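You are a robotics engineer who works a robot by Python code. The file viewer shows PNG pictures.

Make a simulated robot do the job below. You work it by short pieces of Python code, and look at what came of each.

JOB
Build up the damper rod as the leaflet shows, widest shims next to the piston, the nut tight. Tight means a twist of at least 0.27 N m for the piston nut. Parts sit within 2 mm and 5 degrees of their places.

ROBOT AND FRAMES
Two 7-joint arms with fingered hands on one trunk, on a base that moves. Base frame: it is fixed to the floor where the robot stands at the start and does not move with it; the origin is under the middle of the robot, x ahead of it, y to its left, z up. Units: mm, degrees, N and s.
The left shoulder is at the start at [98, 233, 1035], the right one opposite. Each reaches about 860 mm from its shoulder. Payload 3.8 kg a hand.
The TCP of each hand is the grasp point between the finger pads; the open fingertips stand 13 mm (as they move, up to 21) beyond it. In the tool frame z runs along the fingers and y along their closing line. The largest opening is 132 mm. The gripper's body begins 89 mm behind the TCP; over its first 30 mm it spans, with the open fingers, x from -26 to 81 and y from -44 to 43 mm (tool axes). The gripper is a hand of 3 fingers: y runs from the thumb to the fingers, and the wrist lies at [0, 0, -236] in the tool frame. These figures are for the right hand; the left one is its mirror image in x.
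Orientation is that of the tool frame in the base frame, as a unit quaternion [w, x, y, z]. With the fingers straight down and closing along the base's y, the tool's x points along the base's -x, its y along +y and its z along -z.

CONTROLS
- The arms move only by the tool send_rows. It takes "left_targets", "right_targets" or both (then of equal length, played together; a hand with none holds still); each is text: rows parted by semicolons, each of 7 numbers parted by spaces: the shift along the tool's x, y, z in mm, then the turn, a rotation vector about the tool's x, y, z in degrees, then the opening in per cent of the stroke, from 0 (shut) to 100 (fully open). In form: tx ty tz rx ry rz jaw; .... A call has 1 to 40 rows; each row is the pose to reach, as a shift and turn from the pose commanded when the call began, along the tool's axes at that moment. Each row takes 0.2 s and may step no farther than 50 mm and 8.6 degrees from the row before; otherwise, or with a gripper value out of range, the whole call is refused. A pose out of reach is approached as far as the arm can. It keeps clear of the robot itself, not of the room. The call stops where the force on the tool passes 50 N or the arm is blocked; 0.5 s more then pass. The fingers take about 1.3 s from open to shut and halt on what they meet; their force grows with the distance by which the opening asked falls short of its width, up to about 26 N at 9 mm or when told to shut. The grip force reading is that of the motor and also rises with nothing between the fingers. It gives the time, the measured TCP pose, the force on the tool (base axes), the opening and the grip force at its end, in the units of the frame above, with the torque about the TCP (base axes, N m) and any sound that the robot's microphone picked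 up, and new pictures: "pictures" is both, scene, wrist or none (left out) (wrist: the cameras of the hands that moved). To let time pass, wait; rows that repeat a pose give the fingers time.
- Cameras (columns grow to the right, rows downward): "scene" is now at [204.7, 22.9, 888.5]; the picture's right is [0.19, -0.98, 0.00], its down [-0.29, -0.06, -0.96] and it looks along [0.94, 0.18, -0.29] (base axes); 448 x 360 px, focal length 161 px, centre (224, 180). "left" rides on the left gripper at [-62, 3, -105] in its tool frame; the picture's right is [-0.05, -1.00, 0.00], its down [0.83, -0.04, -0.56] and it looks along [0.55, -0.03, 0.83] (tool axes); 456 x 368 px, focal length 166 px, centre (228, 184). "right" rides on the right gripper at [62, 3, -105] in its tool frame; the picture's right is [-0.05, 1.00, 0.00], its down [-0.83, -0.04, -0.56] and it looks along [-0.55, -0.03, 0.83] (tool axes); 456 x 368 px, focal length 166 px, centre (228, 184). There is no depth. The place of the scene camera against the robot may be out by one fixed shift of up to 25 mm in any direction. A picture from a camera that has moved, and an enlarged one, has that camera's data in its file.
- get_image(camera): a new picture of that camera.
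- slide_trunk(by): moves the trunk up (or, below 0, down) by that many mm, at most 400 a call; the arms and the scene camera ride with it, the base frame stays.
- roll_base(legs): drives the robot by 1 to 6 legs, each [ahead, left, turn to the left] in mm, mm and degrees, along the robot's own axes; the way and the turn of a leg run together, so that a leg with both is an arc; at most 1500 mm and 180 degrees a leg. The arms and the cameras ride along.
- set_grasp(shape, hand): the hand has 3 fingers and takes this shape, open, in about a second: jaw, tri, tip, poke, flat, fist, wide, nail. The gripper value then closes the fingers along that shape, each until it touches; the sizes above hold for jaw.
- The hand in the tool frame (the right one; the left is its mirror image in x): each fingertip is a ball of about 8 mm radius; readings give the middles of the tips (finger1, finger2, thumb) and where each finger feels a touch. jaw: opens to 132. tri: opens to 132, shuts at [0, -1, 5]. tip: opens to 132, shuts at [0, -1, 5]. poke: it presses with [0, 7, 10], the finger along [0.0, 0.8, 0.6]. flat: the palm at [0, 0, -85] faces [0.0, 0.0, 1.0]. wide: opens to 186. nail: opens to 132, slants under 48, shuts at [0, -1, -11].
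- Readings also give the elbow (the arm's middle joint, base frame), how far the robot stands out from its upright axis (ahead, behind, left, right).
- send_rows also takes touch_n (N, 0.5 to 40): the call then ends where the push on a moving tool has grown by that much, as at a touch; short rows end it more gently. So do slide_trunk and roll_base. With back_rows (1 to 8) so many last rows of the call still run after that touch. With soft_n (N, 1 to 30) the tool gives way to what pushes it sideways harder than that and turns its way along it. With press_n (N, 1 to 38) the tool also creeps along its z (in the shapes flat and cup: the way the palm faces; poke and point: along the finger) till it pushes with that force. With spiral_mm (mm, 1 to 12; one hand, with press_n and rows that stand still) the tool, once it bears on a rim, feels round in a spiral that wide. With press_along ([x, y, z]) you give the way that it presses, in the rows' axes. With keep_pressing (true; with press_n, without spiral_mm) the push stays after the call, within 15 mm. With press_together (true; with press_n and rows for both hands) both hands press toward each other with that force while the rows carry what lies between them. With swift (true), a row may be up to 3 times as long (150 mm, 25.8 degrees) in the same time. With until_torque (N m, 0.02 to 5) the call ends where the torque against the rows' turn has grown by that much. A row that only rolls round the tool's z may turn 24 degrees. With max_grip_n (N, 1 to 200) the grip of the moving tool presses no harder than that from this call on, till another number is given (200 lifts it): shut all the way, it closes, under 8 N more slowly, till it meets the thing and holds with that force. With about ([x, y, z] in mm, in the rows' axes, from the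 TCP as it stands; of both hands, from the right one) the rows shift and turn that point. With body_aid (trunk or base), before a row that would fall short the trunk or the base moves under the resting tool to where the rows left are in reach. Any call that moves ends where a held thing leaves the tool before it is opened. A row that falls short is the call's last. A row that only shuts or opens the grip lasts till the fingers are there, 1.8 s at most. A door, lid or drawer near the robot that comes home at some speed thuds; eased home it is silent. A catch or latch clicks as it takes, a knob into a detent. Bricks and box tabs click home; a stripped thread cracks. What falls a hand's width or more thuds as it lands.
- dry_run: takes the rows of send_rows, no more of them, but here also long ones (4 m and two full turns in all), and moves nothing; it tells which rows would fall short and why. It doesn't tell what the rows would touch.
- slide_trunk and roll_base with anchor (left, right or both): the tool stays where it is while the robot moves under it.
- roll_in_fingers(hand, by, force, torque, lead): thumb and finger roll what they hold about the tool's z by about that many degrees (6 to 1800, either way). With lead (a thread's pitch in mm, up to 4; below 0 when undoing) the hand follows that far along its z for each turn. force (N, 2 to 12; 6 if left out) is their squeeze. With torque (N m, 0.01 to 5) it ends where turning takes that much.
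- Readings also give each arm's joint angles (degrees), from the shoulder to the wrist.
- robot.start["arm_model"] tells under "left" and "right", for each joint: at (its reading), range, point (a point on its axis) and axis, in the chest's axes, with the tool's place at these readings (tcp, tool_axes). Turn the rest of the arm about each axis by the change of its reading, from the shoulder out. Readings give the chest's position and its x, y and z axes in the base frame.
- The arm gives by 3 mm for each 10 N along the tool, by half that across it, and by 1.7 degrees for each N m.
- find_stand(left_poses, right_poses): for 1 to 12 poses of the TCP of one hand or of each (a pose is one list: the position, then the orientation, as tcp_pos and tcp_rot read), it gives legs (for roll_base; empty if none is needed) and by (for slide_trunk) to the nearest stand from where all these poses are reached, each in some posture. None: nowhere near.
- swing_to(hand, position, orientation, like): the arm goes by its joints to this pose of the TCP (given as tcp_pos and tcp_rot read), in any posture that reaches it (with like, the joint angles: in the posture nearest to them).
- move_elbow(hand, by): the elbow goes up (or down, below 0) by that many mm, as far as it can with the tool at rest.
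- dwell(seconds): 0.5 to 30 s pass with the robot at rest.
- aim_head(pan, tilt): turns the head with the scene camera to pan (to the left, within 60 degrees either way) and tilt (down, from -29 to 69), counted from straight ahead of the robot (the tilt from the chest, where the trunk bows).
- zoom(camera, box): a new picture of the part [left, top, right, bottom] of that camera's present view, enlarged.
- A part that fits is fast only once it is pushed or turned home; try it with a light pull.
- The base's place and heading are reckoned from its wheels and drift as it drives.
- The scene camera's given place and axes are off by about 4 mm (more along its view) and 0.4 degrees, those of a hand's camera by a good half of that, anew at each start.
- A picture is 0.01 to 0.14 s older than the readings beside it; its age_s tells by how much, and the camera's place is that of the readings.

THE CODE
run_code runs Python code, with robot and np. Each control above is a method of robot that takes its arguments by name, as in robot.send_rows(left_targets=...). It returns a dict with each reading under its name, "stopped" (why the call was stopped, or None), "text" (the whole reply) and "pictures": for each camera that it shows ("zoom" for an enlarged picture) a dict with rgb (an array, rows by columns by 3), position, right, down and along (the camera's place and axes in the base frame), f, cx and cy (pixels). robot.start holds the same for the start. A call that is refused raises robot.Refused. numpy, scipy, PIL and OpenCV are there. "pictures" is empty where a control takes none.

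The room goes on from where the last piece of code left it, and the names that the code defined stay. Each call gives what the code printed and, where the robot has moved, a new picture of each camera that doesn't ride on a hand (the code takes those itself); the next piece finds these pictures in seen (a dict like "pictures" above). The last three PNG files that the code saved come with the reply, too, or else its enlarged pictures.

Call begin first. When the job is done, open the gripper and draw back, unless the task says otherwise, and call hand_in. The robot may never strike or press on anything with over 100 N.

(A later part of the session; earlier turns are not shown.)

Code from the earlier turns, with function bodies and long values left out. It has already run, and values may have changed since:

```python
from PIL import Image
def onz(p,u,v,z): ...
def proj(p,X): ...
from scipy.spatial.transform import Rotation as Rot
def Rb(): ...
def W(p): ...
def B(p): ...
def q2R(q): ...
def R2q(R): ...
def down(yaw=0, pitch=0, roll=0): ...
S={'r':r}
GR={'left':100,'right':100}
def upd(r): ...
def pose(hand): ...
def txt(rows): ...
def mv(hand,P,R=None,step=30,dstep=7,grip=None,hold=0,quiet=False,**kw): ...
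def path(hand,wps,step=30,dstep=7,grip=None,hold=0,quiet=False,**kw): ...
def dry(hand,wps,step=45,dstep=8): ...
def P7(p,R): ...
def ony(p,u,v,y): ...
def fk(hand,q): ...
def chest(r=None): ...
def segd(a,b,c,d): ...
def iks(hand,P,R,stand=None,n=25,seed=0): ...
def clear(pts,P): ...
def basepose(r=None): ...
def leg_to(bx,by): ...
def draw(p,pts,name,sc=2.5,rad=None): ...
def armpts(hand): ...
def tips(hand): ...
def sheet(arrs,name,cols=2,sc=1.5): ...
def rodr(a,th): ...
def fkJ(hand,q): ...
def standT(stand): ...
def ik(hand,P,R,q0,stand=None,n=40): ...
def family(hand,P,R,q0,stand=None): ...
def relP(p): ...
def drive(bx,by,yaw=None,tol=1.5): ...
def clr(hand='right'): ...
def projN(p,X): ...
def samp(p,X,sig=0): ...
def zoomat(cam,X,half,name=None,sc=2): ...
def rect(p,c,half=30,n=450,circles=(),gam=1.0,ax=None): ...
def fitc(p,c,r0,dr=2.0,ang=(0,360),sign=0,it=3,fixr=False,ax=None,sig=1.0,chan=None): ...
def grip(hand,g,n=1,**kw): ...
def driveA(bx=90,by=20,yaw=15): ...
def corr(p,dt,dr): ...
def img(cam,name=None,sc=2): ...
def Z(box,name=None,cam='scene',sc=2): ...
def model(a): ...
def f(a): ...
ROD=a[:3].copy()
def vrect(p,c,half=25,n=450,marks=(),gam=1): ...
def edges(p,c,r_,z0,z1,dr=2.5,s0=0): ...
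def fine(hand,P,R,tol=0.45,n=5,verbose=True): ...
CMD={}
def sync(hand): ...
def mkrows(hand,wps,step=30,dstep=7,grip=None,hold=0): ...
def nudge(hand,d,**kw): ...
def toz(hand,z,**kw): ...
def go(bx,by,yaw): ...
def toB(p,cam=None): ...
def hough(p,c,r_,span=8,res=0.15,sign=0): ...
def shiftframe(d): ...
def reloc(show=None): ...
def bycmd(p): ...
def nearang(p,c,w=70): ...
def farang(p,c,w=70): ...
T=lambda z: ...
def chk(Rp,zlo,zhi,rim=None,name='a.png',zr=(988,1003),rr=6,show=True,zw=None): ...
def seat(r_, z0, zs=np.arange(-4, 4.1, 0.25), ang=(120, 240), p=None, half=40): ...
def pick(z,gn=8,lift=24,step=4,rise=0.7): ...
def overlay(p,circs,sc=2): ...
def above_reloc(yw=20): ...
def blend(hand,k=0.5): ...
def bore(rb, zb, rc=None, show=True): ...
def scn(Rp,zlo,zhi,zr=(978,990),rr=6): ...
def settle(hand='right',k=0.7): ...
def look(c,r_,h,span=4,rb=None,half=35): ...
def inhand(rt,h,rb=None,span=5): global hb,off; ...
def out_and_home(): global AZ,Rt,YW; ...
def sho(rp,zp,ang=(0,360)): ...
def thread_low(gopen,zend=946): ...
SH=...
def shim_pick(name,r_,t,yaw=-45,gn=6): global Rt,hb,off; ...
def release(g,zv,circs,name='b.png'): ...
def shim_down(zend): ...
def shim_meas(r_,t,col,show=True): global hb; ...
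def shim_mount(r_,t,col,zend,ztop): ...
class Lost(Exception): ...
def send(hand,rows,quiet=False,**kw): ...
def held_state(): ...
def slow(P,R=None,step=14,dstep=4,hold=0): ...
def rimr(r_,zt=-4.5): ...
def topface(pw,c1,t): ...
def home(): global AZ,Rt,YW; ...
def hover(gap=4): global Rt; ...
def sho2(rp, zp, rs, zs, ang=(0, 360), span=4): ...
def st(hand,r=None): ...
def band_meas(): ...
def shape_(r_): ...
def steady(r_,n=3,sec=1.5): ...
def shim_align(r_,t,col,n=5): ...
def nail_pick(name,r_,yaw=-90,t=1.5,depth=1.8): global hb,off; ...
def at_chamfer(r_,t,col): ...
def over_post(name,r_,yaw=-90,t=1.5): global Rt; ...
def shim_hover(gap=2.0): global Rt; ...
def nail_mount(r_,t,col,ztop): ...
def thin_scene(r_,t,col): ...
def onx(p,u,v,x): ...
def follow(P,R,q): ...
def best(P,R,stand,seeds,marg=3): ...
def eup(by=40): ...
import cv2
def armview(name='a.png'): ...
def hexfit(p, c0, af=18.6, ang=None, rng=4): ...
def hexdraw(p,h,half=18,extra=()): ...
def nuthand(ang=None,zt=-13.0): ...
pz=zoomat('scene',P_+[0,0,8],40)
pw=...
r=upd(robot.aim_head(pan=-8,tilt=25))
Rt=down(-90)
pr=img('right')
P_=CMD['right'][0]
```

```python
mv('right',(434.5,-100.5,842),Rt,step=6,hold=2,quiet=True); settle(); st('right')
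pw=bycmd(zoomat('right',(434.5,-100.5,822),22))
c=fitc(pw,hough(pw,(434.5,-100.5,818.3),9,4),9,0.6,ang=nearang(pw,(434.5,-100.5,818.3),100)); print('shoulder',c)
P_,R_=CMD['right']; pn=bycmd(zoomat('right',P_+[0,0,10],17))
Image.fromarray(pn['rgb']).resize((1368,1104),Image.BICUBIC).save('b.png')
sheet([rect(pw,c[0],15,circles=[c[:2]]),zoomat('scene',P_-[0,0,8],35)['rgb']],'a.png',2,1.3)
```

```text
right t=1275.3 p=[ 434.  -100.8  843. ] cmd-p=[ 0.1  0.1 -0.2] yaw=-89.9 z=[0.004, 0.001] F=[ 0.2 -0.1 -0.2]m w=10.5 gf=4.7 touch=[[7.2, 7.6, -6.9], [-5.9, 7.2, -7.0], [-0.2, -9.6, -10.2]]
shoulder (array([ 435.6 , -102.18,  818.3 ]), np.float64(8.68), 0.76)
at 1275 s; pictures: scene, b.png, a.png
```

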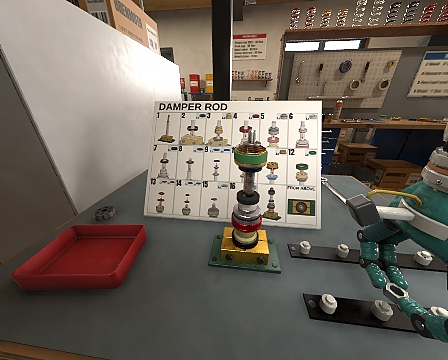

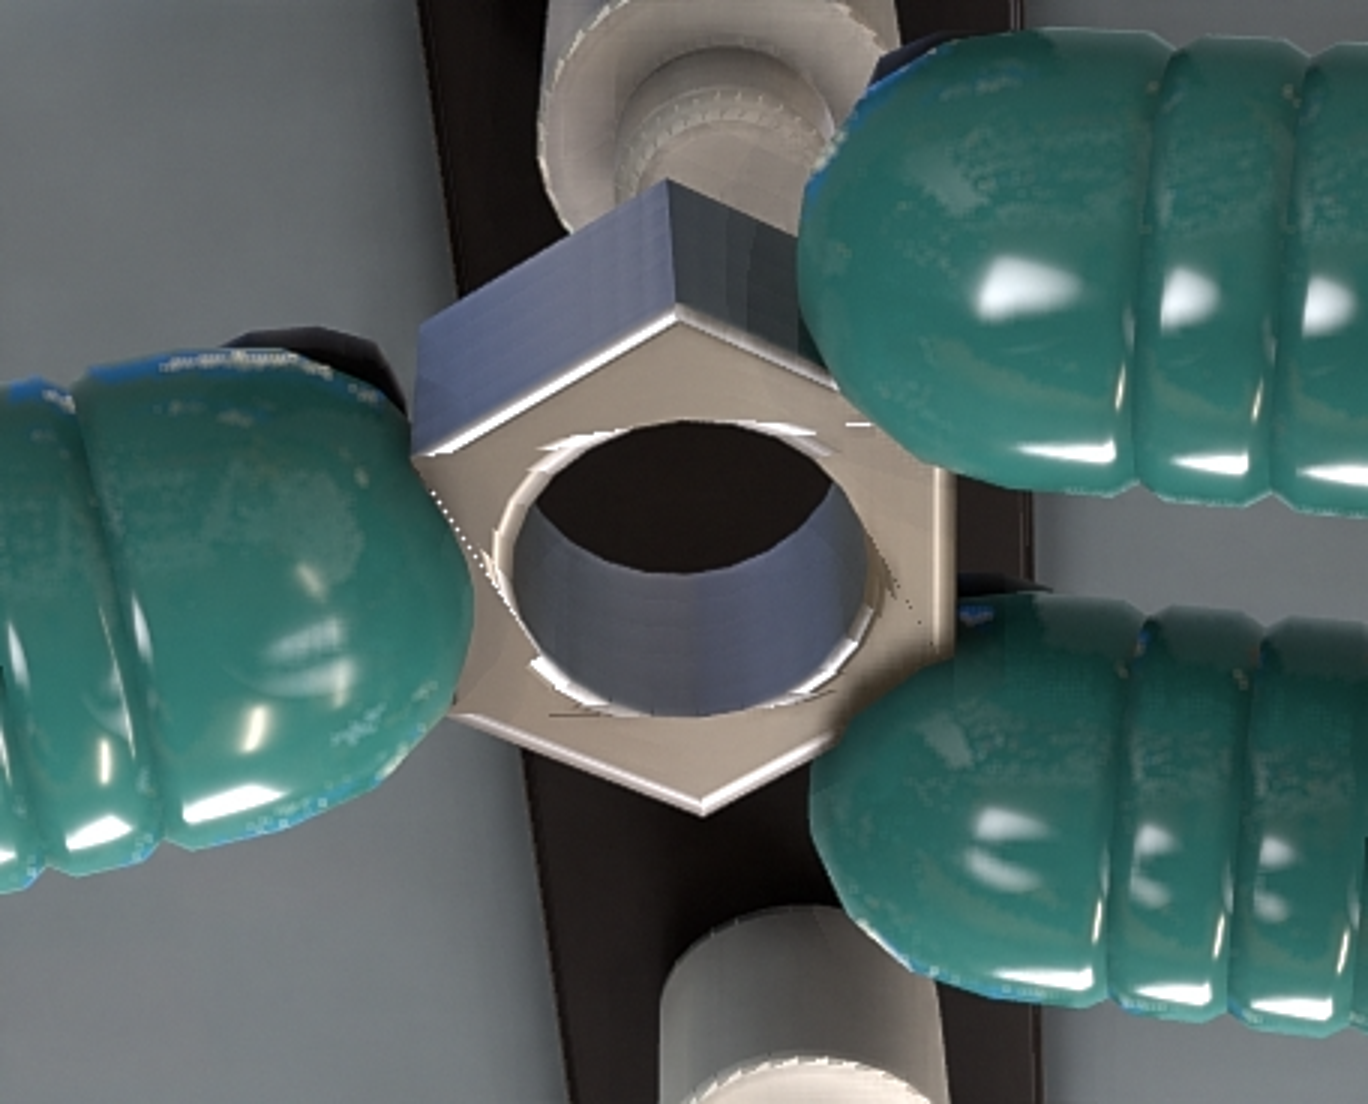

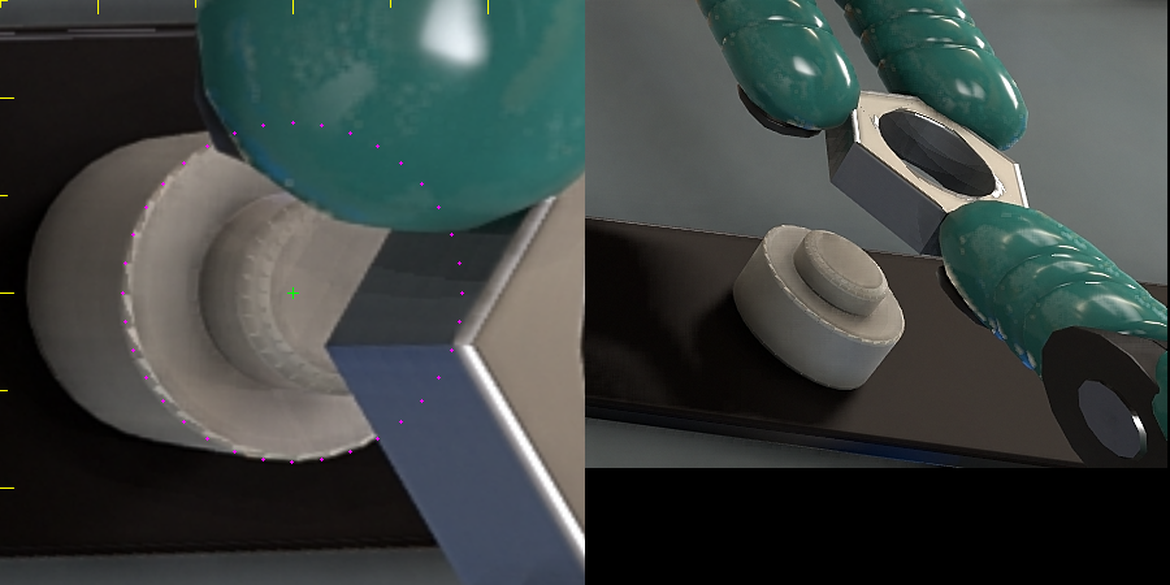

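```python
from scipy.optimize import least_squares
Rc_=19/np.sqrt(3)
def nutpts(x,h):
    Rn=R_@Rot.from_rotvec(np.radians(x[3:6])).as_matrix(); c_=P_+R_@x[:3]
    L=np.array([[Rc_,0,0],[Rc_/2,-9.5,0],[-Rc_,0,0],[Rc_,0,h],[Rc_/2,-9.5,h]]); return c_+L@Rn.T,c_,Rn
obs=np.array([[677,308],[412,460],[703,817],[667,178],[420,326]])/3.
for h in (9,10,10.8):
    def res(x):
        X,c_,Rn=nutpts(x,h); e=[np.array(proj(pn,X[i]))-obs[i] for i in range(5)]
        a=np.array(proj(pn,c_+Rn@[0,9.5,0])); return np.r_[np.ravel(e),a[0]-955/3.]
    o=least_squares(res,[0,0,-12,0,0,0]); X,c_,Rn=nutpts(o.x,h); print(h,o.x,np.round(o.fun,1),'bottom',R_.T@(c_+Rn@[0,0,h]-P_))
print(R_.T@(c[0]-P_))
```

```text
9 [ -0.18   0.07 -13.15   2.15   1.26   0.86] [ 0.2 -0.4 -1.1 -0.  -0.2 -1.1  0.8  1.1 -0.5  0.5  0.9] bottom [ 0.02 -0.27 -4.16]
10 [ -0.95   0.03 -12.09   2.71  -0.5    0.8 ] [ 0.1 -0.4  0.1  0.5 -0.   0.2 -0.3  0.   0.4 -0.4 -0.3] bottom [-1.03 -0.44 -2.1 ]
10.8 [ -1.5    0.   -11.32   3.06  -1.93   0.74] [ 0.  -0.5  1.   0.8  0.1  1.3 -1.1 -0.5  1.  -1.  -1.1] bottom [-1.86 -0.58 -0.54]
[-1.49  1.46 24.51]
at 1275 s; pictures: none, as the robot has not moved
```

```python
NB=np.array([-1.0,-0.44,-2.1]); POST=c[0].copy()
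mv('right',np.r_[(POST-R_@NB)[:2],822],R_,step=4,hold=3,touch_n=2.5)
P_,R_=CMD['right']; pn=bycmd(zoomat('right',P_+[0,0,3],20))
im=overlay(pn,[],1) if False else pn['rgb'].copy()
im=cv2.resize(im,None,fx=2,fy=2,interpolation=cv2.INTER_CUBIC)
for r_,z,cc,col in ((8.7,818.3,POST,(255,0,255)),(5,822.3,POST,(255,255,0)),(6.27,None,P_+R_@NB,(0,255,0))):
    for t in np.radians(np.arange(0,360,10)):
        u,v=proj(pn,np.r_[cc[:2]+r_*np.array([np.cos(t),np.sin(t)]),cc[2] if z is None else z]); cv2.circle(im,(int(2*u),int(2*v)),1,col,-1)
Image.fromarray(im).save('b.png'); Image.fromarray(zoomat('scene',P_,30)['rgb']).resize((896,720),Image.BICUBIC).save('a.png')
```

```text
right t=1277.3 p=[ 436.  -101.2  822.7] cmd-p=[ 0.1  0.  -0.7] yaw=-89.9 z=[0.004, 0.001] F=[ 0.2  0.3 -0.3]m w=10.6 gf=4.9 touch=[[6.6, 7.2, -6.4], [-6.1, 7.6, -7.8], [-0.2, -9.5, -12.6]]
at 1277 s; pictures: scene, b.png, a.png
```

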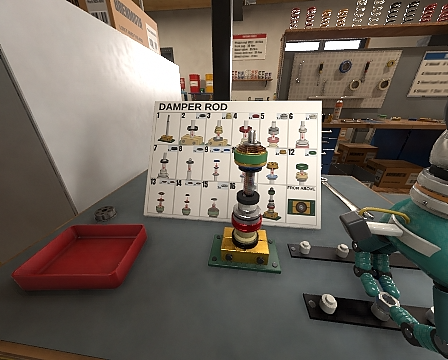

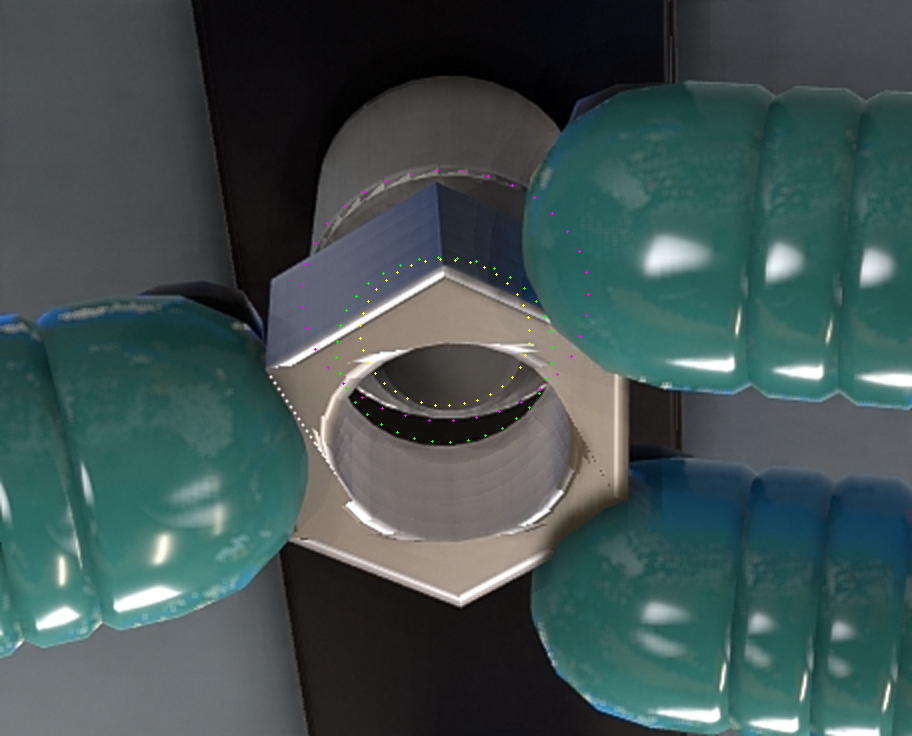

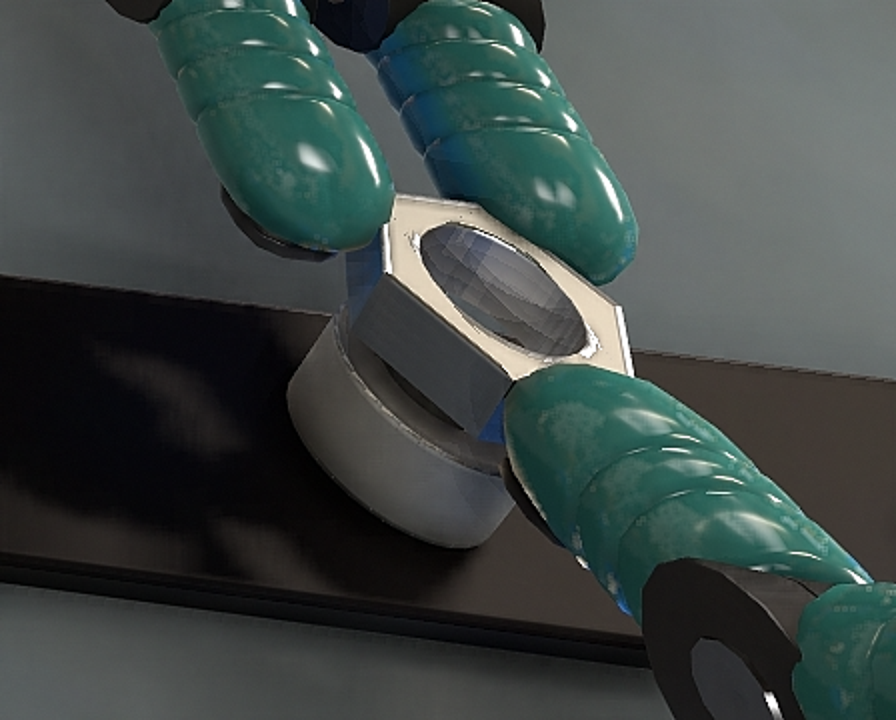

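```python
r=toz('right',815,step=1.2,hold=2,touch_n=2.5)
pa=zoomat('right',POST+[0,0,8],22); pb=zoomat('scene',POST+[0,0,5],30)
z_=pose('right')[0][2]
if z_<818:
    grip('right',26,4); toz('right',850,step=6,hold=2,quiet=True)
pc=zoomat('right',POST+[0,0,8],22); pd=zoomat('scene',POST+[0,0,5],30)
sheet([pa['rgb'],pb['rgb'],pc['rgb'],pd['rgb']],'a.png',2,1.2)
```

```text
right t=1279.3 p=[ 436.3 -100.3  814.1] cmd-p=[-0.3 -0.9  0.9] yaw=-89.9 z=[0.006, 0.003] F=[ 0.1 -0.4  1.6]m w=10.8 gf=4.9 touch=[[7.0, 7.1, -6.8], [-5.4, 7.0, -6.3], [0.2, -9.7, -12.2]]
right t=1281.3 p=[ 436.1 -100.3  813.7] cmd-p=[-0.1 -0.9  1.3] yaw=-89.9 z=[0.006, 0.001] F=[ 0.1 -0.1  0.5]m w=33.1 gf=0.0 touch=None
at 1283 s; pictures: scene, a.png
```

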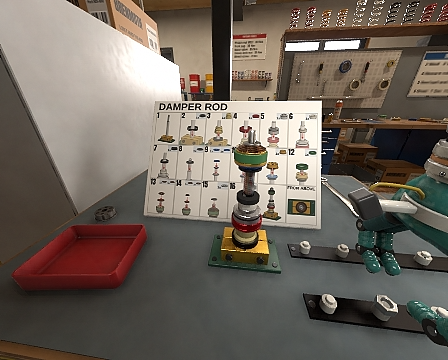

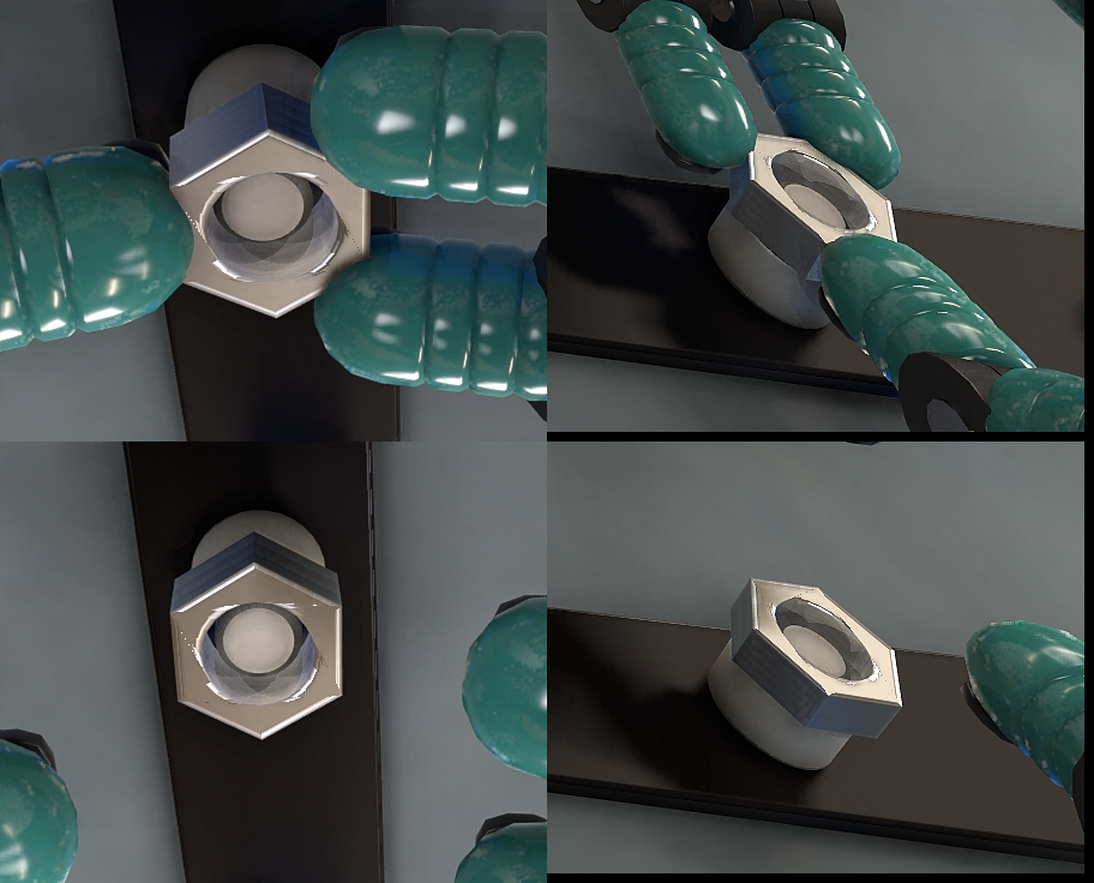

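```python
mv('right',(450,-100,1080),down(-50),quiet=True)
r=upd(robot.set_grasp(shape='tip',hand='right')); GR['right']=100; print(r['right_fingertips'])
r=grip('right',24,5); print(r['right_fingertips'])
Pw_=W(POST)
a1=above_reloc(); POST=B(Pw_); print(POST)
pz=img('scene'); d=ROD-pz['position']; AZ=np.degrees(np.arctan2(d[1],d[0])); YW=AZ-90; print(YW)
mv('right',(450,-100,1060),down(-50),quiet=True)
Rt=down(-90); mv('right',np.r_[POST[:2],880],Rt,hold=3,quiet=True); settle()
mv('right',np.r_[POST[:2],850],Rt,hold=2,step=10,touch_n=3); settle(k=0.5)
pw=bycmd(zoomat('right',POST+[0,0,10],30)); h=hexfit(pw,np.r_[POST[:2],827.3],af=19,ang=30); print(h)
sheet([a1,hexdraw(pw,h),zoomat('scene',POST+[0,0,25],45)['rgb']],'a.png',3,1)
```

```text
[[12.7, 74.1, 6.8], [-11.5, 72.3, 5.0], [-0.4, -73.5, 4.5]]
right t=1289.8 p=[ 452.1  -99.4 1082. ] cmd-p=[-2.1 -0.6 -2. ] yaw=-50.2 z=[0.002, 0.005] F=[0. 0. 0.]m w=32.5 gf=0.0 touch=None
[[11.2, 22.6, 5.3], [-11.8, 23.9, 5.3], [0.1, -25.1, 3.8]]
rod tip (array([ 510.69,   81.63, 1027.02]), np.float64(4.46), 1.0) shift [-3.51  8.06  0.  ]
scene rod (np.float64(0.83), np.float64(5.68))
[ 439.11 -110.25  818.3 ]
-91.41603785401064
right t=1300.2 p=[ 437.2 -110.8  850.2] cmd-p=[ 1.9  0.6 -0.2] yaw=-90.4 z=[-0.004, -0.003] F=[-0.1  0.6 -0.1]m w=32.5 gf=0.0 touch=None
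(array([ 439.37, -110.86,  827.3 ]), np.float64(19.382450941928507), np.float64(29.2947549943555))
at 1301 s; pictures: scene, a.png
```

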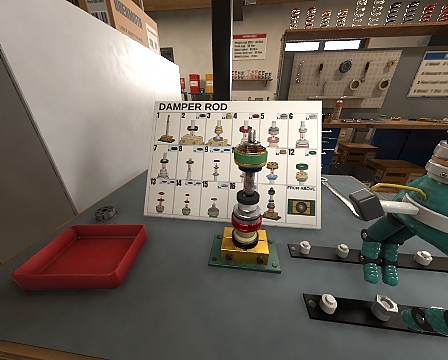

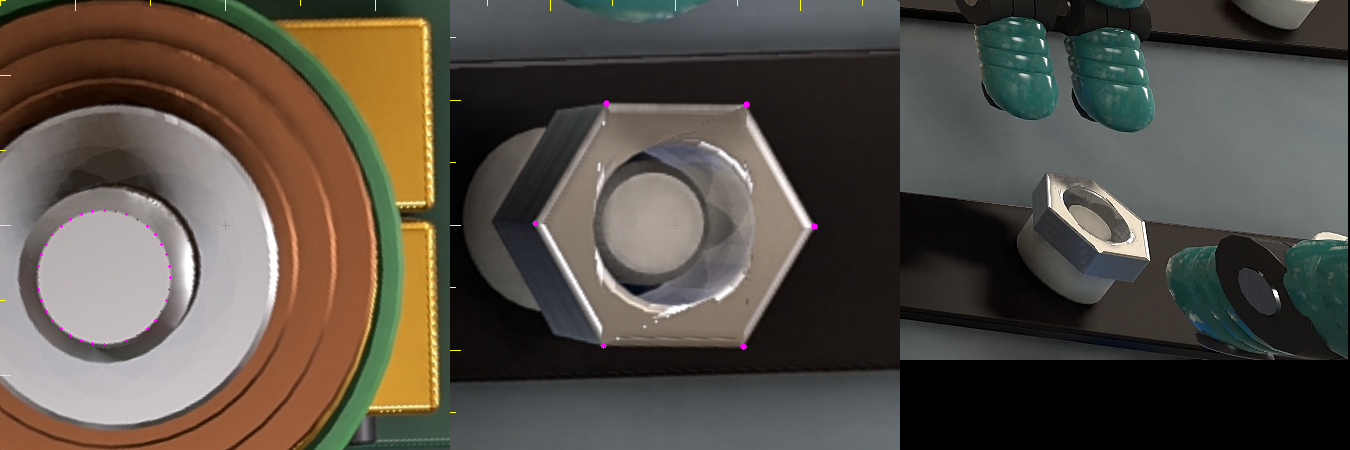

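```python
Rt=down(-90.6)
r=mv('right',np.r_[(h[0]-Rt@[0,0.5,0])[:2],829.0],Rt,step=5,hold=3,touch_n=3)
h4,pw4=nuthand(zt=0.7)
P_,R_=CMD['right']; zt=-105+105.7*19.06/h4[1]; print('top at tool z',zt)
h4,pw4=nuthand(zt=zt)
sheet([hexdraw(pw4,h4),pw4['rgb'],zoomat('scene',POST+[0,0,10],35)['rgb']],'a.png',3,1)
```

```text
right t=1302.4 p=[ 440.7 -111.6  829.8] cmd-p=[-1.8  0.7 -0.8] yaw=-90.3 z=[-0.006, -0.003] F=[-0.1  0.1  0.3]m w=32.5 gf=0.0 touch=None
 nut tool [ 1.18 -0.52  0.7 ] af 19.08 ang -0.4 bore [ 0.87 -0.5   0.7 ] (np.float64(6.62), 0.74)
top at tool z 0.6081724937904056
 nut tool [ 1.23 -0.52  0.61] af 19.06 ang -0.6 bore [ 0.9  -0.49  0.61] (np.float64(6.62), 0.75)
at 1302 s; pictures: scene, a.png
```

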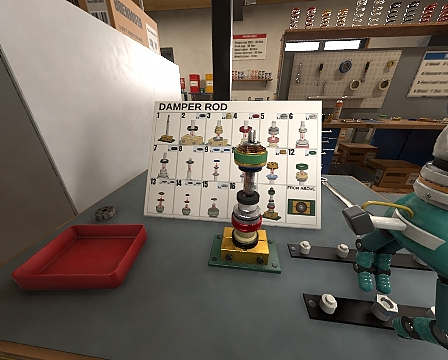

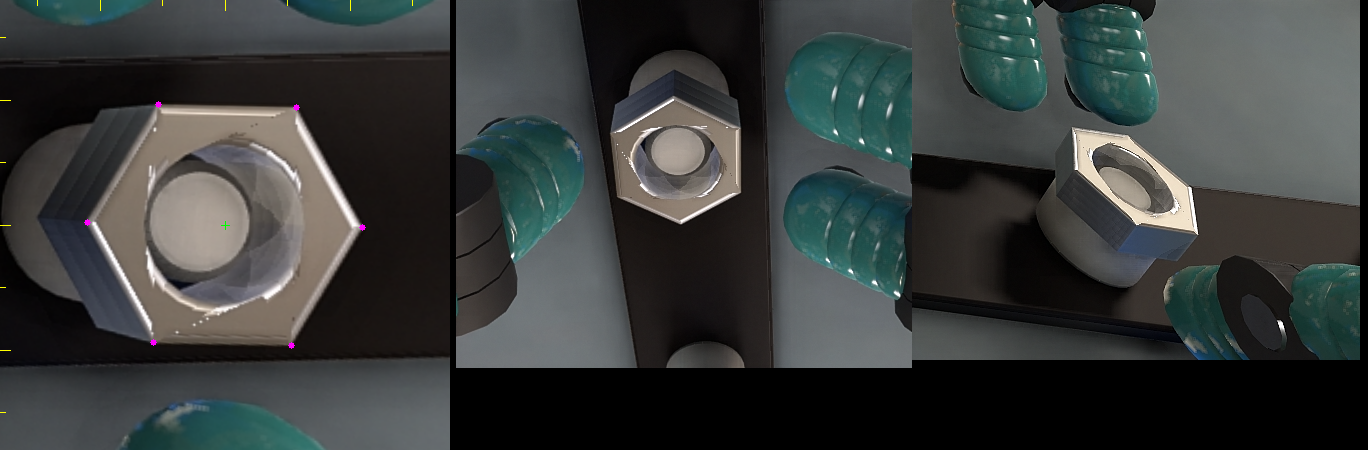

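```python
r=nudge('right',R_@[1.2,-0.8,0],hold=3,quiet=True); nuthand(zt=0.6)
r=grip('right',0,5,max_grip_n=7); print(r['right_fingertips']); nuthand(zt=0.6)
r=nudge('right',(0,0,10),step=2,hold=2,touch_n=4)
for i in range(2):
    r=upd(robot.dwell(seconds=1.5)); st('right'); h4,pw4=nuthand(zt=0.6)
P_,R_=CMD['right']; pn=bycmd(zoomat('right',P_-[0,0,4],17))
Image.fromarray(pn['rgb']).resize((1368,1104),Image.BICUBIC).save('b.png')
sheet([hexdraw(pw4,h4),zoomat('scene',P_,35)['rgb']],'a.png',2,1)
```

```text
nut tool [ 1.23 -0.54  0.6 ] af 19.02 ang -0.6 bore [ 0.9  -0.48  0.6 ] (np.float64(6.63), 0.77)
right t=1305.6 p=[ 440.5 -111.8  829.9] cmd-p=[-0.9  1.2 -0.3] yaw=-90.3 z=[-0.006, -0.003] F=[-0.2 -0.  -0. ]m w=11.3 gf=4.8 touch=[[10.5, 9.2, 5.4], [-5.2, 2.7, 5.3], [1.0, -9.6, 4.1]]
[[12.2, 15.4, 5.2], [-13.0, 7.4, 4.8], [0.0, -17.5, 4.4]]
 nut tool [2.61 0.35 0.6 ] af 19.02 ang 4.3 bore [2.62 0.42 0.6 ] (np.float64(6.39), 0.88)
right t=1307.2 p=[ 438.6 -109.   838.8] cmd-p=[ 1.3 -2.   0.9] yaw=-90.3 z=[-0.004, -0.003] F=[-0.1  0.2 -0.1]m w=9.6 gf=6.9 touch=[[11.0, 9.0, 4.9], [-6.3, 1.7, 4.7], [1.1, -8.7, 4.2]]
right t=1308.7 p=[ 438.6 -109.1  838.6] cmd-p=[ 0.8 -1.1  0.7] yaw=-90.3 z=[-0.004, -0.003] F=[ 0.1  0.1 -0.1]m w=9.6 gf=7.1 touch=[[11.0, 8.6, 5.0], [-6.0, 1.7, 4.9], [0.8, -9.0, 3.4]]
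 nut tool [-0.37  1.23  0.6 ] af 18.89 ang 3.2 bore [-0.78  1.02  0.6 ] (np.float64(6.2), 0.45)
right t=1310.2 p=[ 438.6 -109.1  838.7] cmd-p=[ 0.8 -1.1  0.6] yaw=-90.3 z=[-0.004, -0.003] F=[-0.1  0.1 -0.2]m w=10.5 gf=6.6 touch=[[10.9, 10.0, 4.1], [-6.0, 2.1, 4.9], [1.0, -9.3, 4.0]]
 nut tool [-0.16  1.81  0.6 ] af 18.09 ang 4.8 bore [-0.37  1.75  0.6 ] (np.float64(6.66), 0.38)
at 1310 s; pictures: scene, b.png, a.png
```

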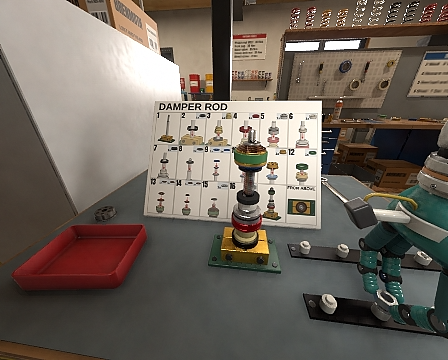

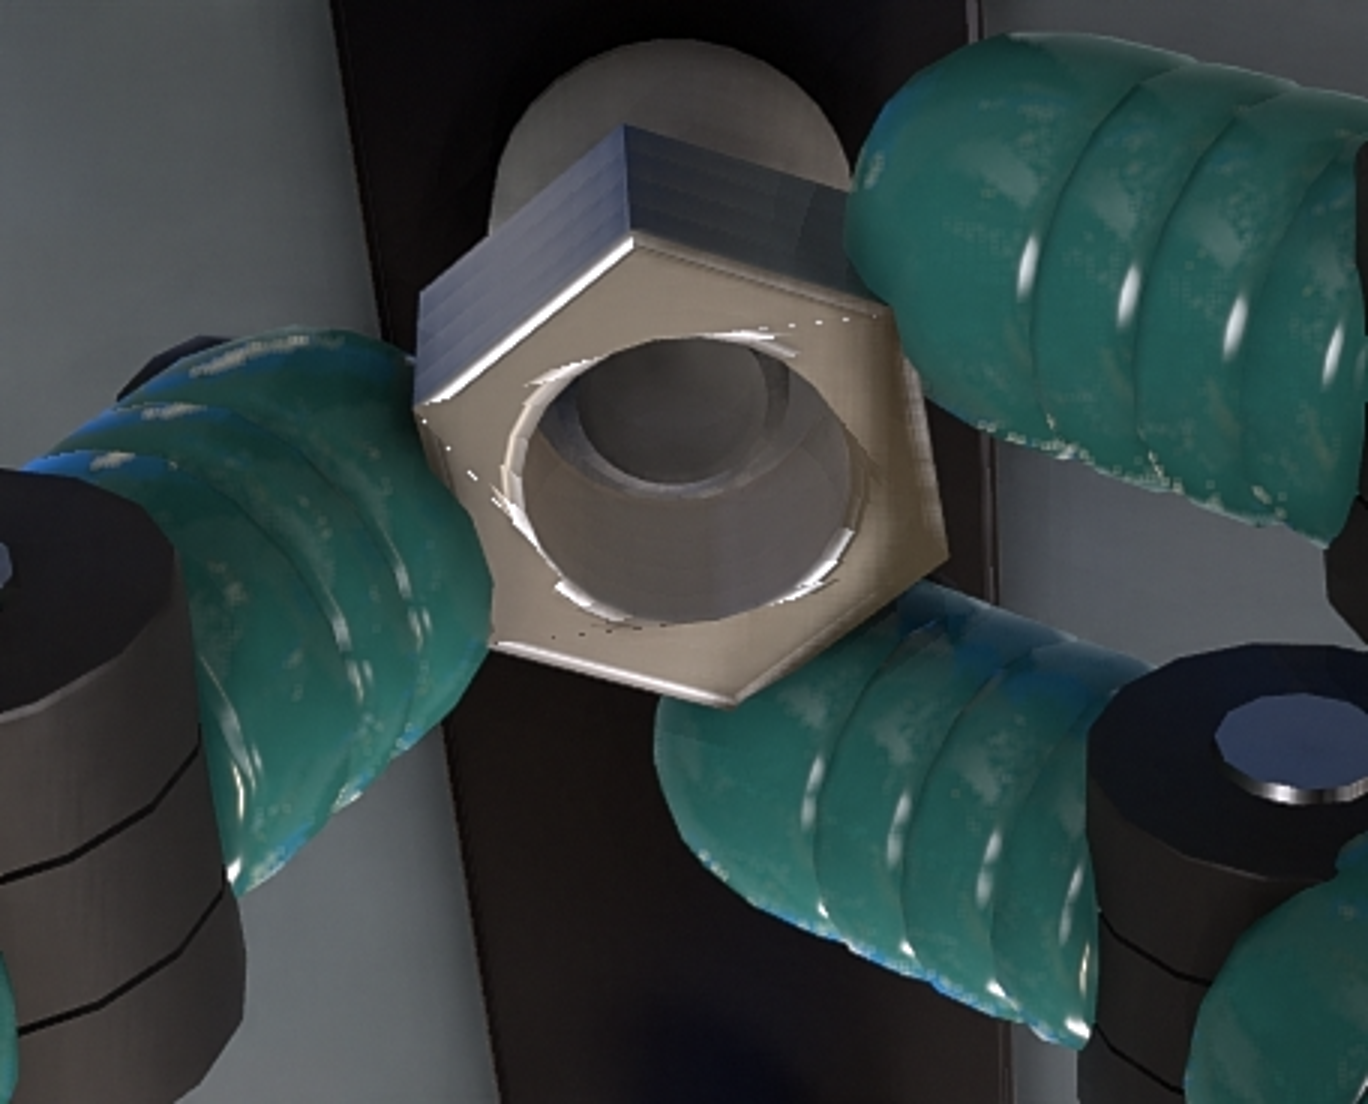

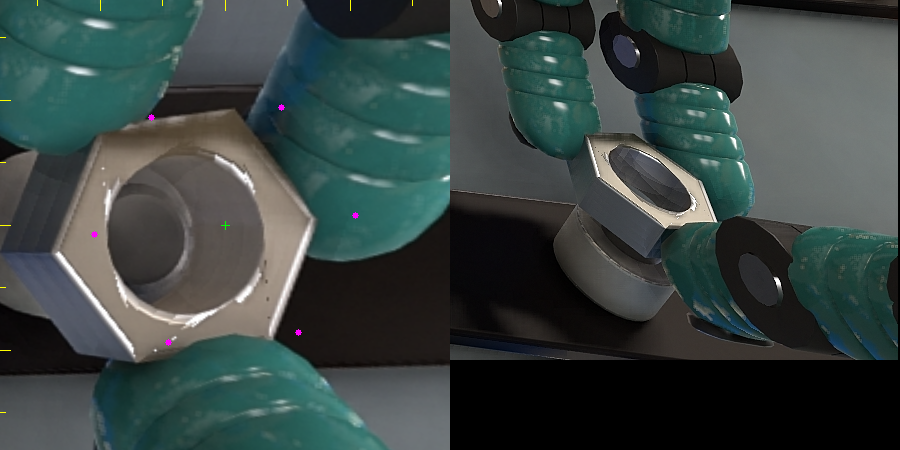

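```python
def nutpts(x,h=10):
    Rn=R_@Rot.from_rotvec(np.radians(x[3:6])).as_matrix(); c_=P_+R_@x[:3]
    L=np.array([[Rc_,0,0],[Rc_/2,-9.5,0],[-Rc_,0,0],[Rc_,0,h],[Rc_/2,-9.5,h],[-Rc_/2,9.5,0]]); return c_+L@Rn.T,c_,Rn
obs=np.array([[633,234],[414,410],[735,708],[625,123],[421,292],[949,557]])/3.
o=least_squares(lambda x: np.ravel([np.array(proj(pn,X))-obs[i] for i,X in enumerate(nutpts(x)[0])]),[0,0,0,0,0,0]); X,c_,Rn=nutpts(o.x); nb=c_+Rn@[0,0,10]
print(o.x,np.round(o.fun,1),'bottom',nb)
pwp=bycmd(zoomat('right',POST,25)); cb=fitc(pwp,hough(pwp,np.r_[POST[:2],804.5],8.7,4),8.7,0.6,ang=nearang(pwp,POST,70),fixr=True); print('post foot',cb)
print('pin',onz(pn,672/3,400/3,823))
sheet([rect(pwp,cb[0],16,circles=[cb[:2]])],'a.png',1,1)
```

```text
[ 2.59  0.98  1.3   2.52  2.14 -7.73] [-0.2 -0.   0.8  0.   0.5  0.8 -0.6 -0.3  0.3 -0.6 -0.7  0.1] bottom [ 439.92 -107.31  828.06]
post foot (array([ 439.62, -110.74,  804.5 ]), 8.7, 1.0)
pin [ 439.51 -111.63  823.  ]
at 1310 s; pictures: a.png
```

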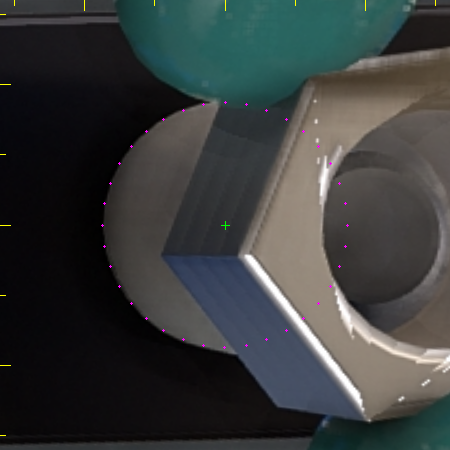

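```python
r=nudge('right',(-0.3,-3.7,-3.5),step=2,hold=3,touch_n=2.5)
P_,R_=CMD['right']; pn=bycmd(zoomat('right',P_-[0,0,6],19))
pwp=bycmd(zoomat('right',POST,25)); cb=fitc(pwp,hough(pwp,np.r_[POST[:2],804.5],8.7,4),8.7,0.6,ang=nearang(pwp,POST,70),fixr=True); print('post foot',cb)
X,c_,Rn=nutpts(o.x); print('nut bottom',c_+Rn@[0,0,10])
sheet([pn['rgb'],zoomat('scene',P_-[0,0,8],30)['rgb']],'a.png',2,1.5)
```

```text
right t=1311.6 p=[ 438.3 -114.8  835.5] cmd-p=[0.8 0.9 0.3] yaw=-90.3 z=[-0.004, -0.003] F=[ 0.1  0.  -0.3]m w=10.5 gf=6.7 touch=[[10.8, 8.9, 5.1], [-5.9, 1.7, 5.3], [1.7, -9.4, 4.1]]
post foot (array([ 439.39, -110.22,  804.5 ]), 8.7, 1.0)
nut bottom [ 439.31 -111.35  824.42]
at 1312 s; pictures: scene, a.png
```

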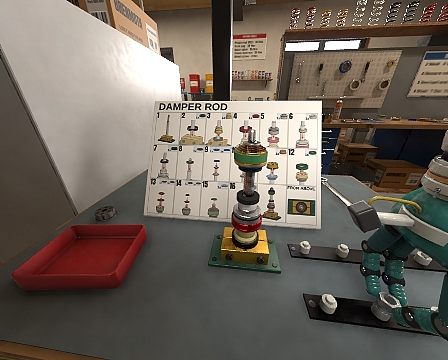

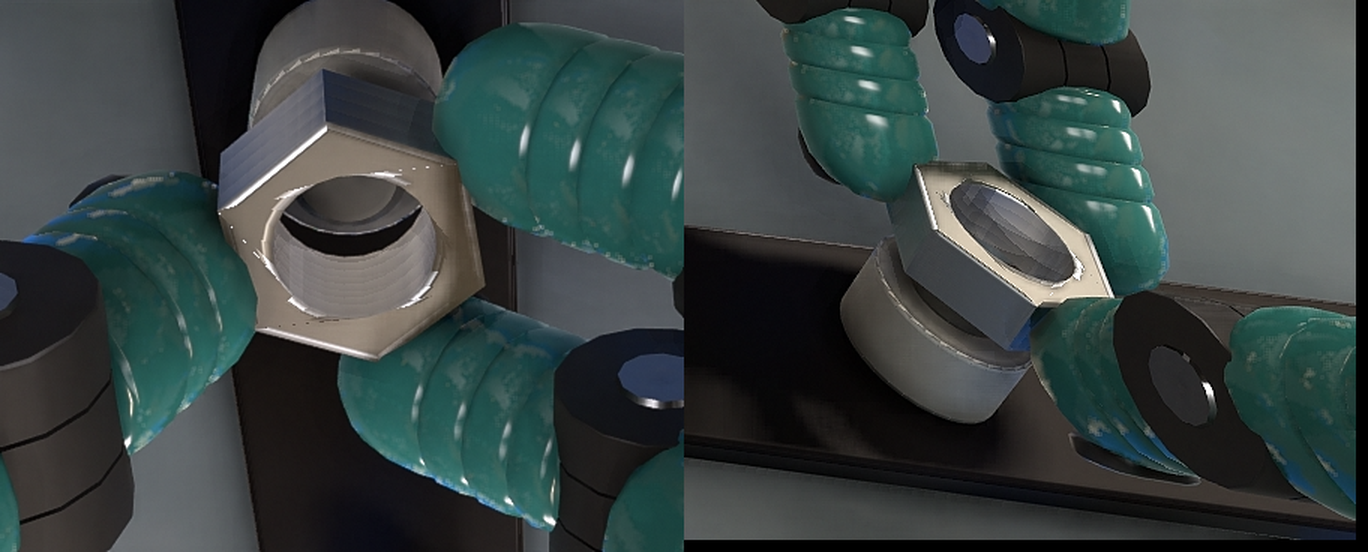

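```python
r=nudge('right',(0,0.7,-1),step=2,hold=2,quiet=True,touch_n=2.5)
r=toz('right',828.8,step=1.2,hold=2,touch_n=2.5)
if pose('right')[0][2]<831:
    grip('right',24,4)
def nuthand(ang=None,zt=-13.0,rng=4):
    P_,R_=CMD['right']; pw=bycmd(zoomat('right',P_+R_@[0,0,zt],28)); yw=np.degrees(np.arctan2(-R_[0,1],R_[1,1]))
    h=hexfit(pw,P_+R_@[0,0,zt],af=19,ang=ang,rng=rng); da=(h[2]-(yw+180)+30)%60-30
    print(' nut tool',R_.T@(h[0]-P_),'af',round(h[1],2),'ang',round(da,1)); return h,pw,R_.T@(h[0]-P_),da
h4,pw4,o4,da=nuthand(zt=0.6)
sheet([hexdraw(pw4,h4),pw4['rgb'],zoomat('scene',POST+[0,0,10],35)['rgb']],'a.png',3,1)
```

```text
right t=1314.6 p=[ 439.  -112.4  829. ] cmd-p=[-0.5 -1.  -0.2] yaw=-90.3 z=[-0.004, -0.003] F=[0.3 0.3 0.9]m w=10.6 gf=7.1 touch=[[10.7, 8.4, 4.7], [-7.3, 2.0, 4.7], [0.6, -8.4, 4.7]]
right t=1316.3 p=[ 438.2 -113.4  827.3] cmd-p=[ 0.3 -0.   1.5] yaw=-90.3 z=[-0.004, -0.003] F=[-0.2  0.1  0.6]m w=31.8 gf=0.0 touch=None
 nut tool [2.92 0.58 0.59] af 19.27 ang 8.2
at 1316 s; pictures: scene, a.png
```

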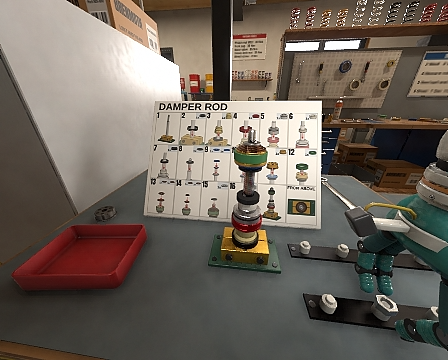

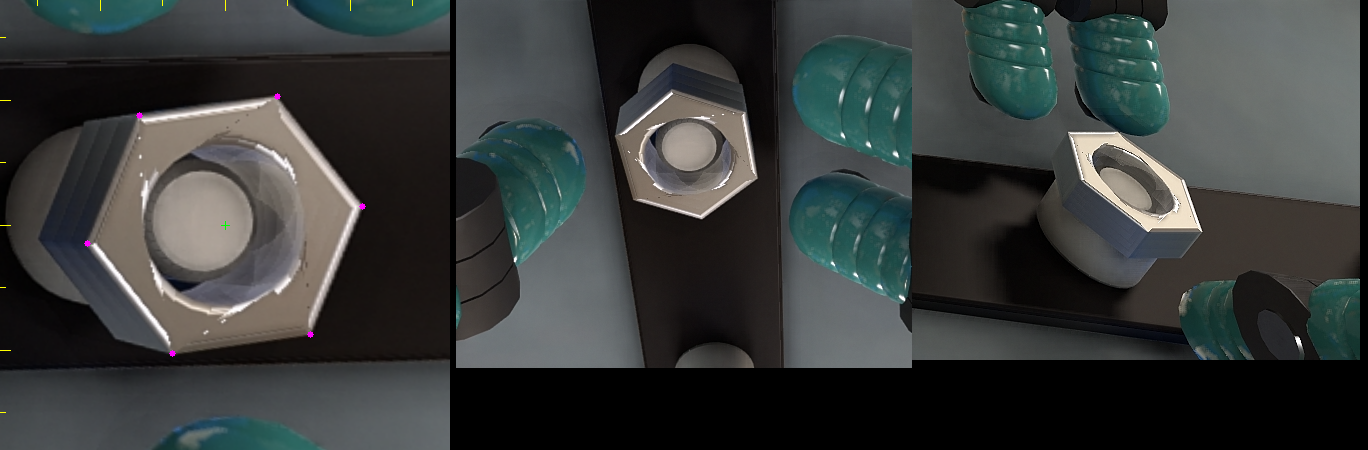

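```python
def centre(zt,tx=-0.4,ty=0.4,n=6,tol=0.4,turn=True):
    for i in range(n):
        h,pw,o,da=nuthand(zt=zt); P_,R_=CMD['right']
        zt2=-105+(105+zt)*19.06/h[1]; k=(zt2+105)/(zt+105); o2=np.array([62+(o[0]-62)*k,3+(o[1]-3)*k,zt2]); e=o2-[tx,ty,zt]; print('   err',e)
        if max(abs(o[0]-tx) if abs(e[2])<0.6 else abs(e[0]),abs(e[1]))<tol and abs(e[2])<1.0 and (abs(da)<2 or not turn): return True,h,pw
        if abs(e[2])<0.6: e=o-[tx,ty,zt]
        if i<n-1: mv('right',P_+R_@(e*(1 if i==0 else 0.7)),Rot.from_euler('z',da if turn and abs(da)>1.2 else 0,degrees=True).as_matrix()@R_,step=2,dstep=4,hold=3,quiet=True,touch_n=3)
    return False,h,pw
ok,h4,pw4=centre(0.6); print(ok); st('right'); print(S['r']['right_fingertips'])
sheet([hexdraw(pw4,h4),pw4['rgb']],'a.png',2,1)
```

```text
nut tool [2.92 0.58 0.59] af 19.27 ang 8.2
   err [ 3.96  0.21 -1.14]
 nut tool [1.17 0.76 0.6 ] af 19.01 ang 0.7
   err [1.4  0.35 0.28]
 nut tool [-0.79  0.5   0.6 ] af 18.99 ang 0.7
   err [-0.62  0.09  0.39]
True
right t=1318.7 p=[ 438.9 -108.3  829.1] cmd-p=[ 0.2 -0.2  0.2] yaw=-82.5 z=[0.002, -0.002] F=[0.3 0.1 0. ]m w=31.9 gf=0.0 touch=None
[[11.4, 24.1, 4.4], [-12.6, 23.4, 4.9], [-0.7, -24.5, 3.8]]
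at 1319 s; pictures: scene, a.png
```

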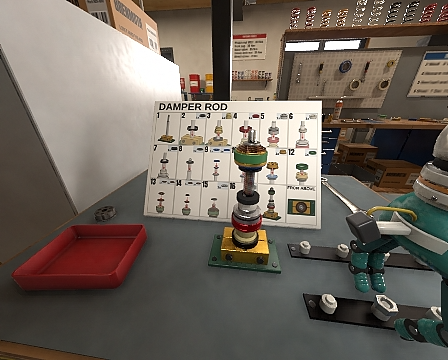

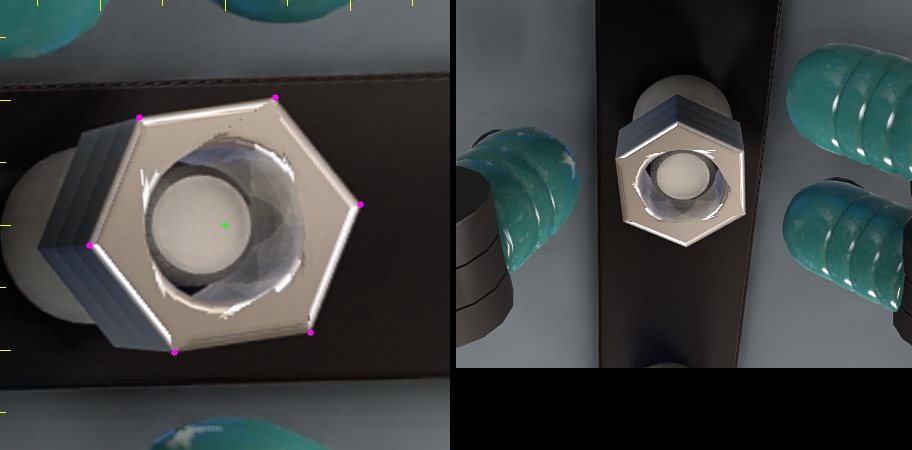

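```python
r=grip('right',13,3,max_grip_n=5); print(r['right_fingertips'])
r=grip('right',0,5,max_grip_n=5); print(r['right_fingertips'])
h4,pw4,o4,da=nuthand(zt=0.8)
sheet([hexdraw(pw4,h4),pw4['rgb']],'a.png',2,1)
```

```text
right t=1320.4 p=[ 438.8 -108.3  829.1] cmd-p=[ 0.3 -0.2  0.2] yaw=-82.5 z=[0.002, -0.002] F=[-0.1 -0.1  0. ]m w=15.3 gf=0.1 touch=None
[[11.9, 15.6, 4.5], [-11.0, 15.8, 5.9], [-0.6, -17.8, 4.2]]
right t=1322.0 p=[ 438.6 -108.4  828.9] cmd-p=[ 0.3 -0.1  0.3] yaw=-82.5 z=[0.0, -0.002] F=[-0.3  0.   0.1]m w=10.6 gf=5.1 touch=[[6.9, 10.8, 5.0], [-5.8, 9.7, 5.6], [-0.1, -8.3, 3.8]]
[[11.8, 14.0, 5.3], [-11.4, 14.1, 5.2], [-0.6, -15.2, 3.6]]
 nut tool [-0.97  2.36  0.8 ] af 19.1 ang 0.4
at 1322 s; pictures: scene, a.png
```

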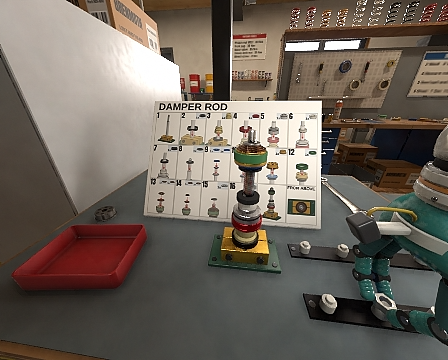

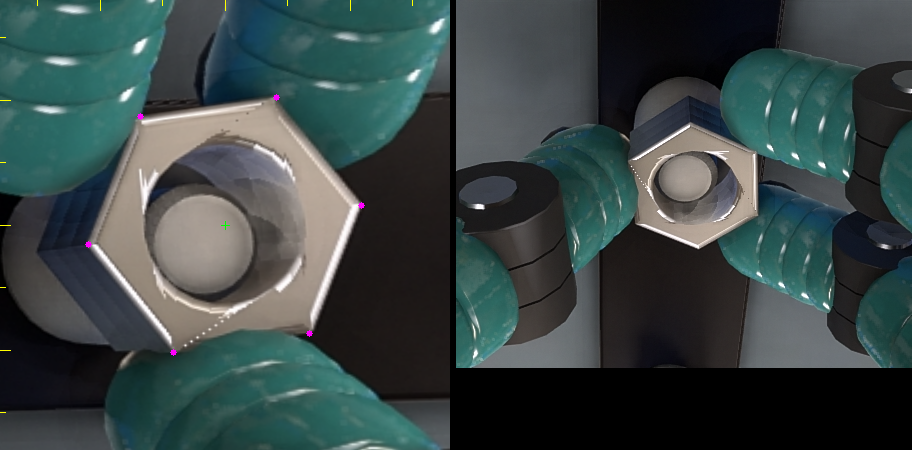

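```python
r=nudge('right',(0,0,10),step=2,hold=2,touch_n=4)
for i in range(3):
    r=upd(robot.dwell(seconds=1.5)); st('right'); h4,pw4,o4,da=nuthand(zt=0.8)
print(r['right_fingertips'])
P_,R_=CMD['right']; pn=bycmd(zoomat('right',P_-[0,0,4],17))
Image.fromarray(pn['rgb']).resize((1368,1104),Image.BICUBIC).save('b.png')
```

```text
right t=1323.6 p=[ 439.4 -108.1  840.3] cmd-p=[-0.6 -0.3 -1.2] yaw=-82.5 z=[0.002, -0.002] F=[-0.9 -0.2 -0.1]m w=10.5 gf=5.3 touch=[[5.1, 11.0, 5.0], [-5.8, 10.1, 5.6], [-0.3, -6.8, 4.2]]
right t=1325.1 p=[ 439.4 -108.   840.2] cmd-p=[-0.3 -0.3 -0.6] yaw=-82.5 z=[0.002, -0.002] F=[-0.   0.  -0.3]m w=10.5 gf=4.7 touch=[[6.1, 11.1, 4.9], [-5.2, 10.7, 6.4], [-0.3, -7.0, 4.3]]
 nut tool [-1.01  2.55  0.8 ] af 19.02 ang 1.6
right t=1326.6 p=[ 439.4 -108.1  840.2] cmd-p=[-0.3 -0.2 -0.6] yaw=-82.5 z=[0.002, -0.002] F=[-0.3 -0.  -0.3]m w=10.5 gf=5.0 touch=[[6.1, 10.8, 4.8], [-5.3, 10.3, 6.2], [0.5, -7.1, 3.8]]
 nut tool [-0.99  2.55  0.8 ] af 19.03 ang 1.4
right t=1328.1 p=[ 439.4 -108.1  840.2] cmd-p=[-0.3 -0.2 -0.6] yaw=-82.5 z=[0.002, -0.002] F=[ 0.  -0.  -0.1]m w=10.5 gf=4.7 touch=[[5.5, 11.3, 5.2], [-6.2, 9.4, 6.2], [-0.5, -6.9, 4.4]]
 nut tool [-1.01  2.55  0.8 ] af 19.02 ang 1.5
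[[11.8, 14.0, 5.3], [-11.4, 14.1, 5.2], [-0.6, -14.1, 4.1]]
at 1328 s; pictures: scene, b.png
```

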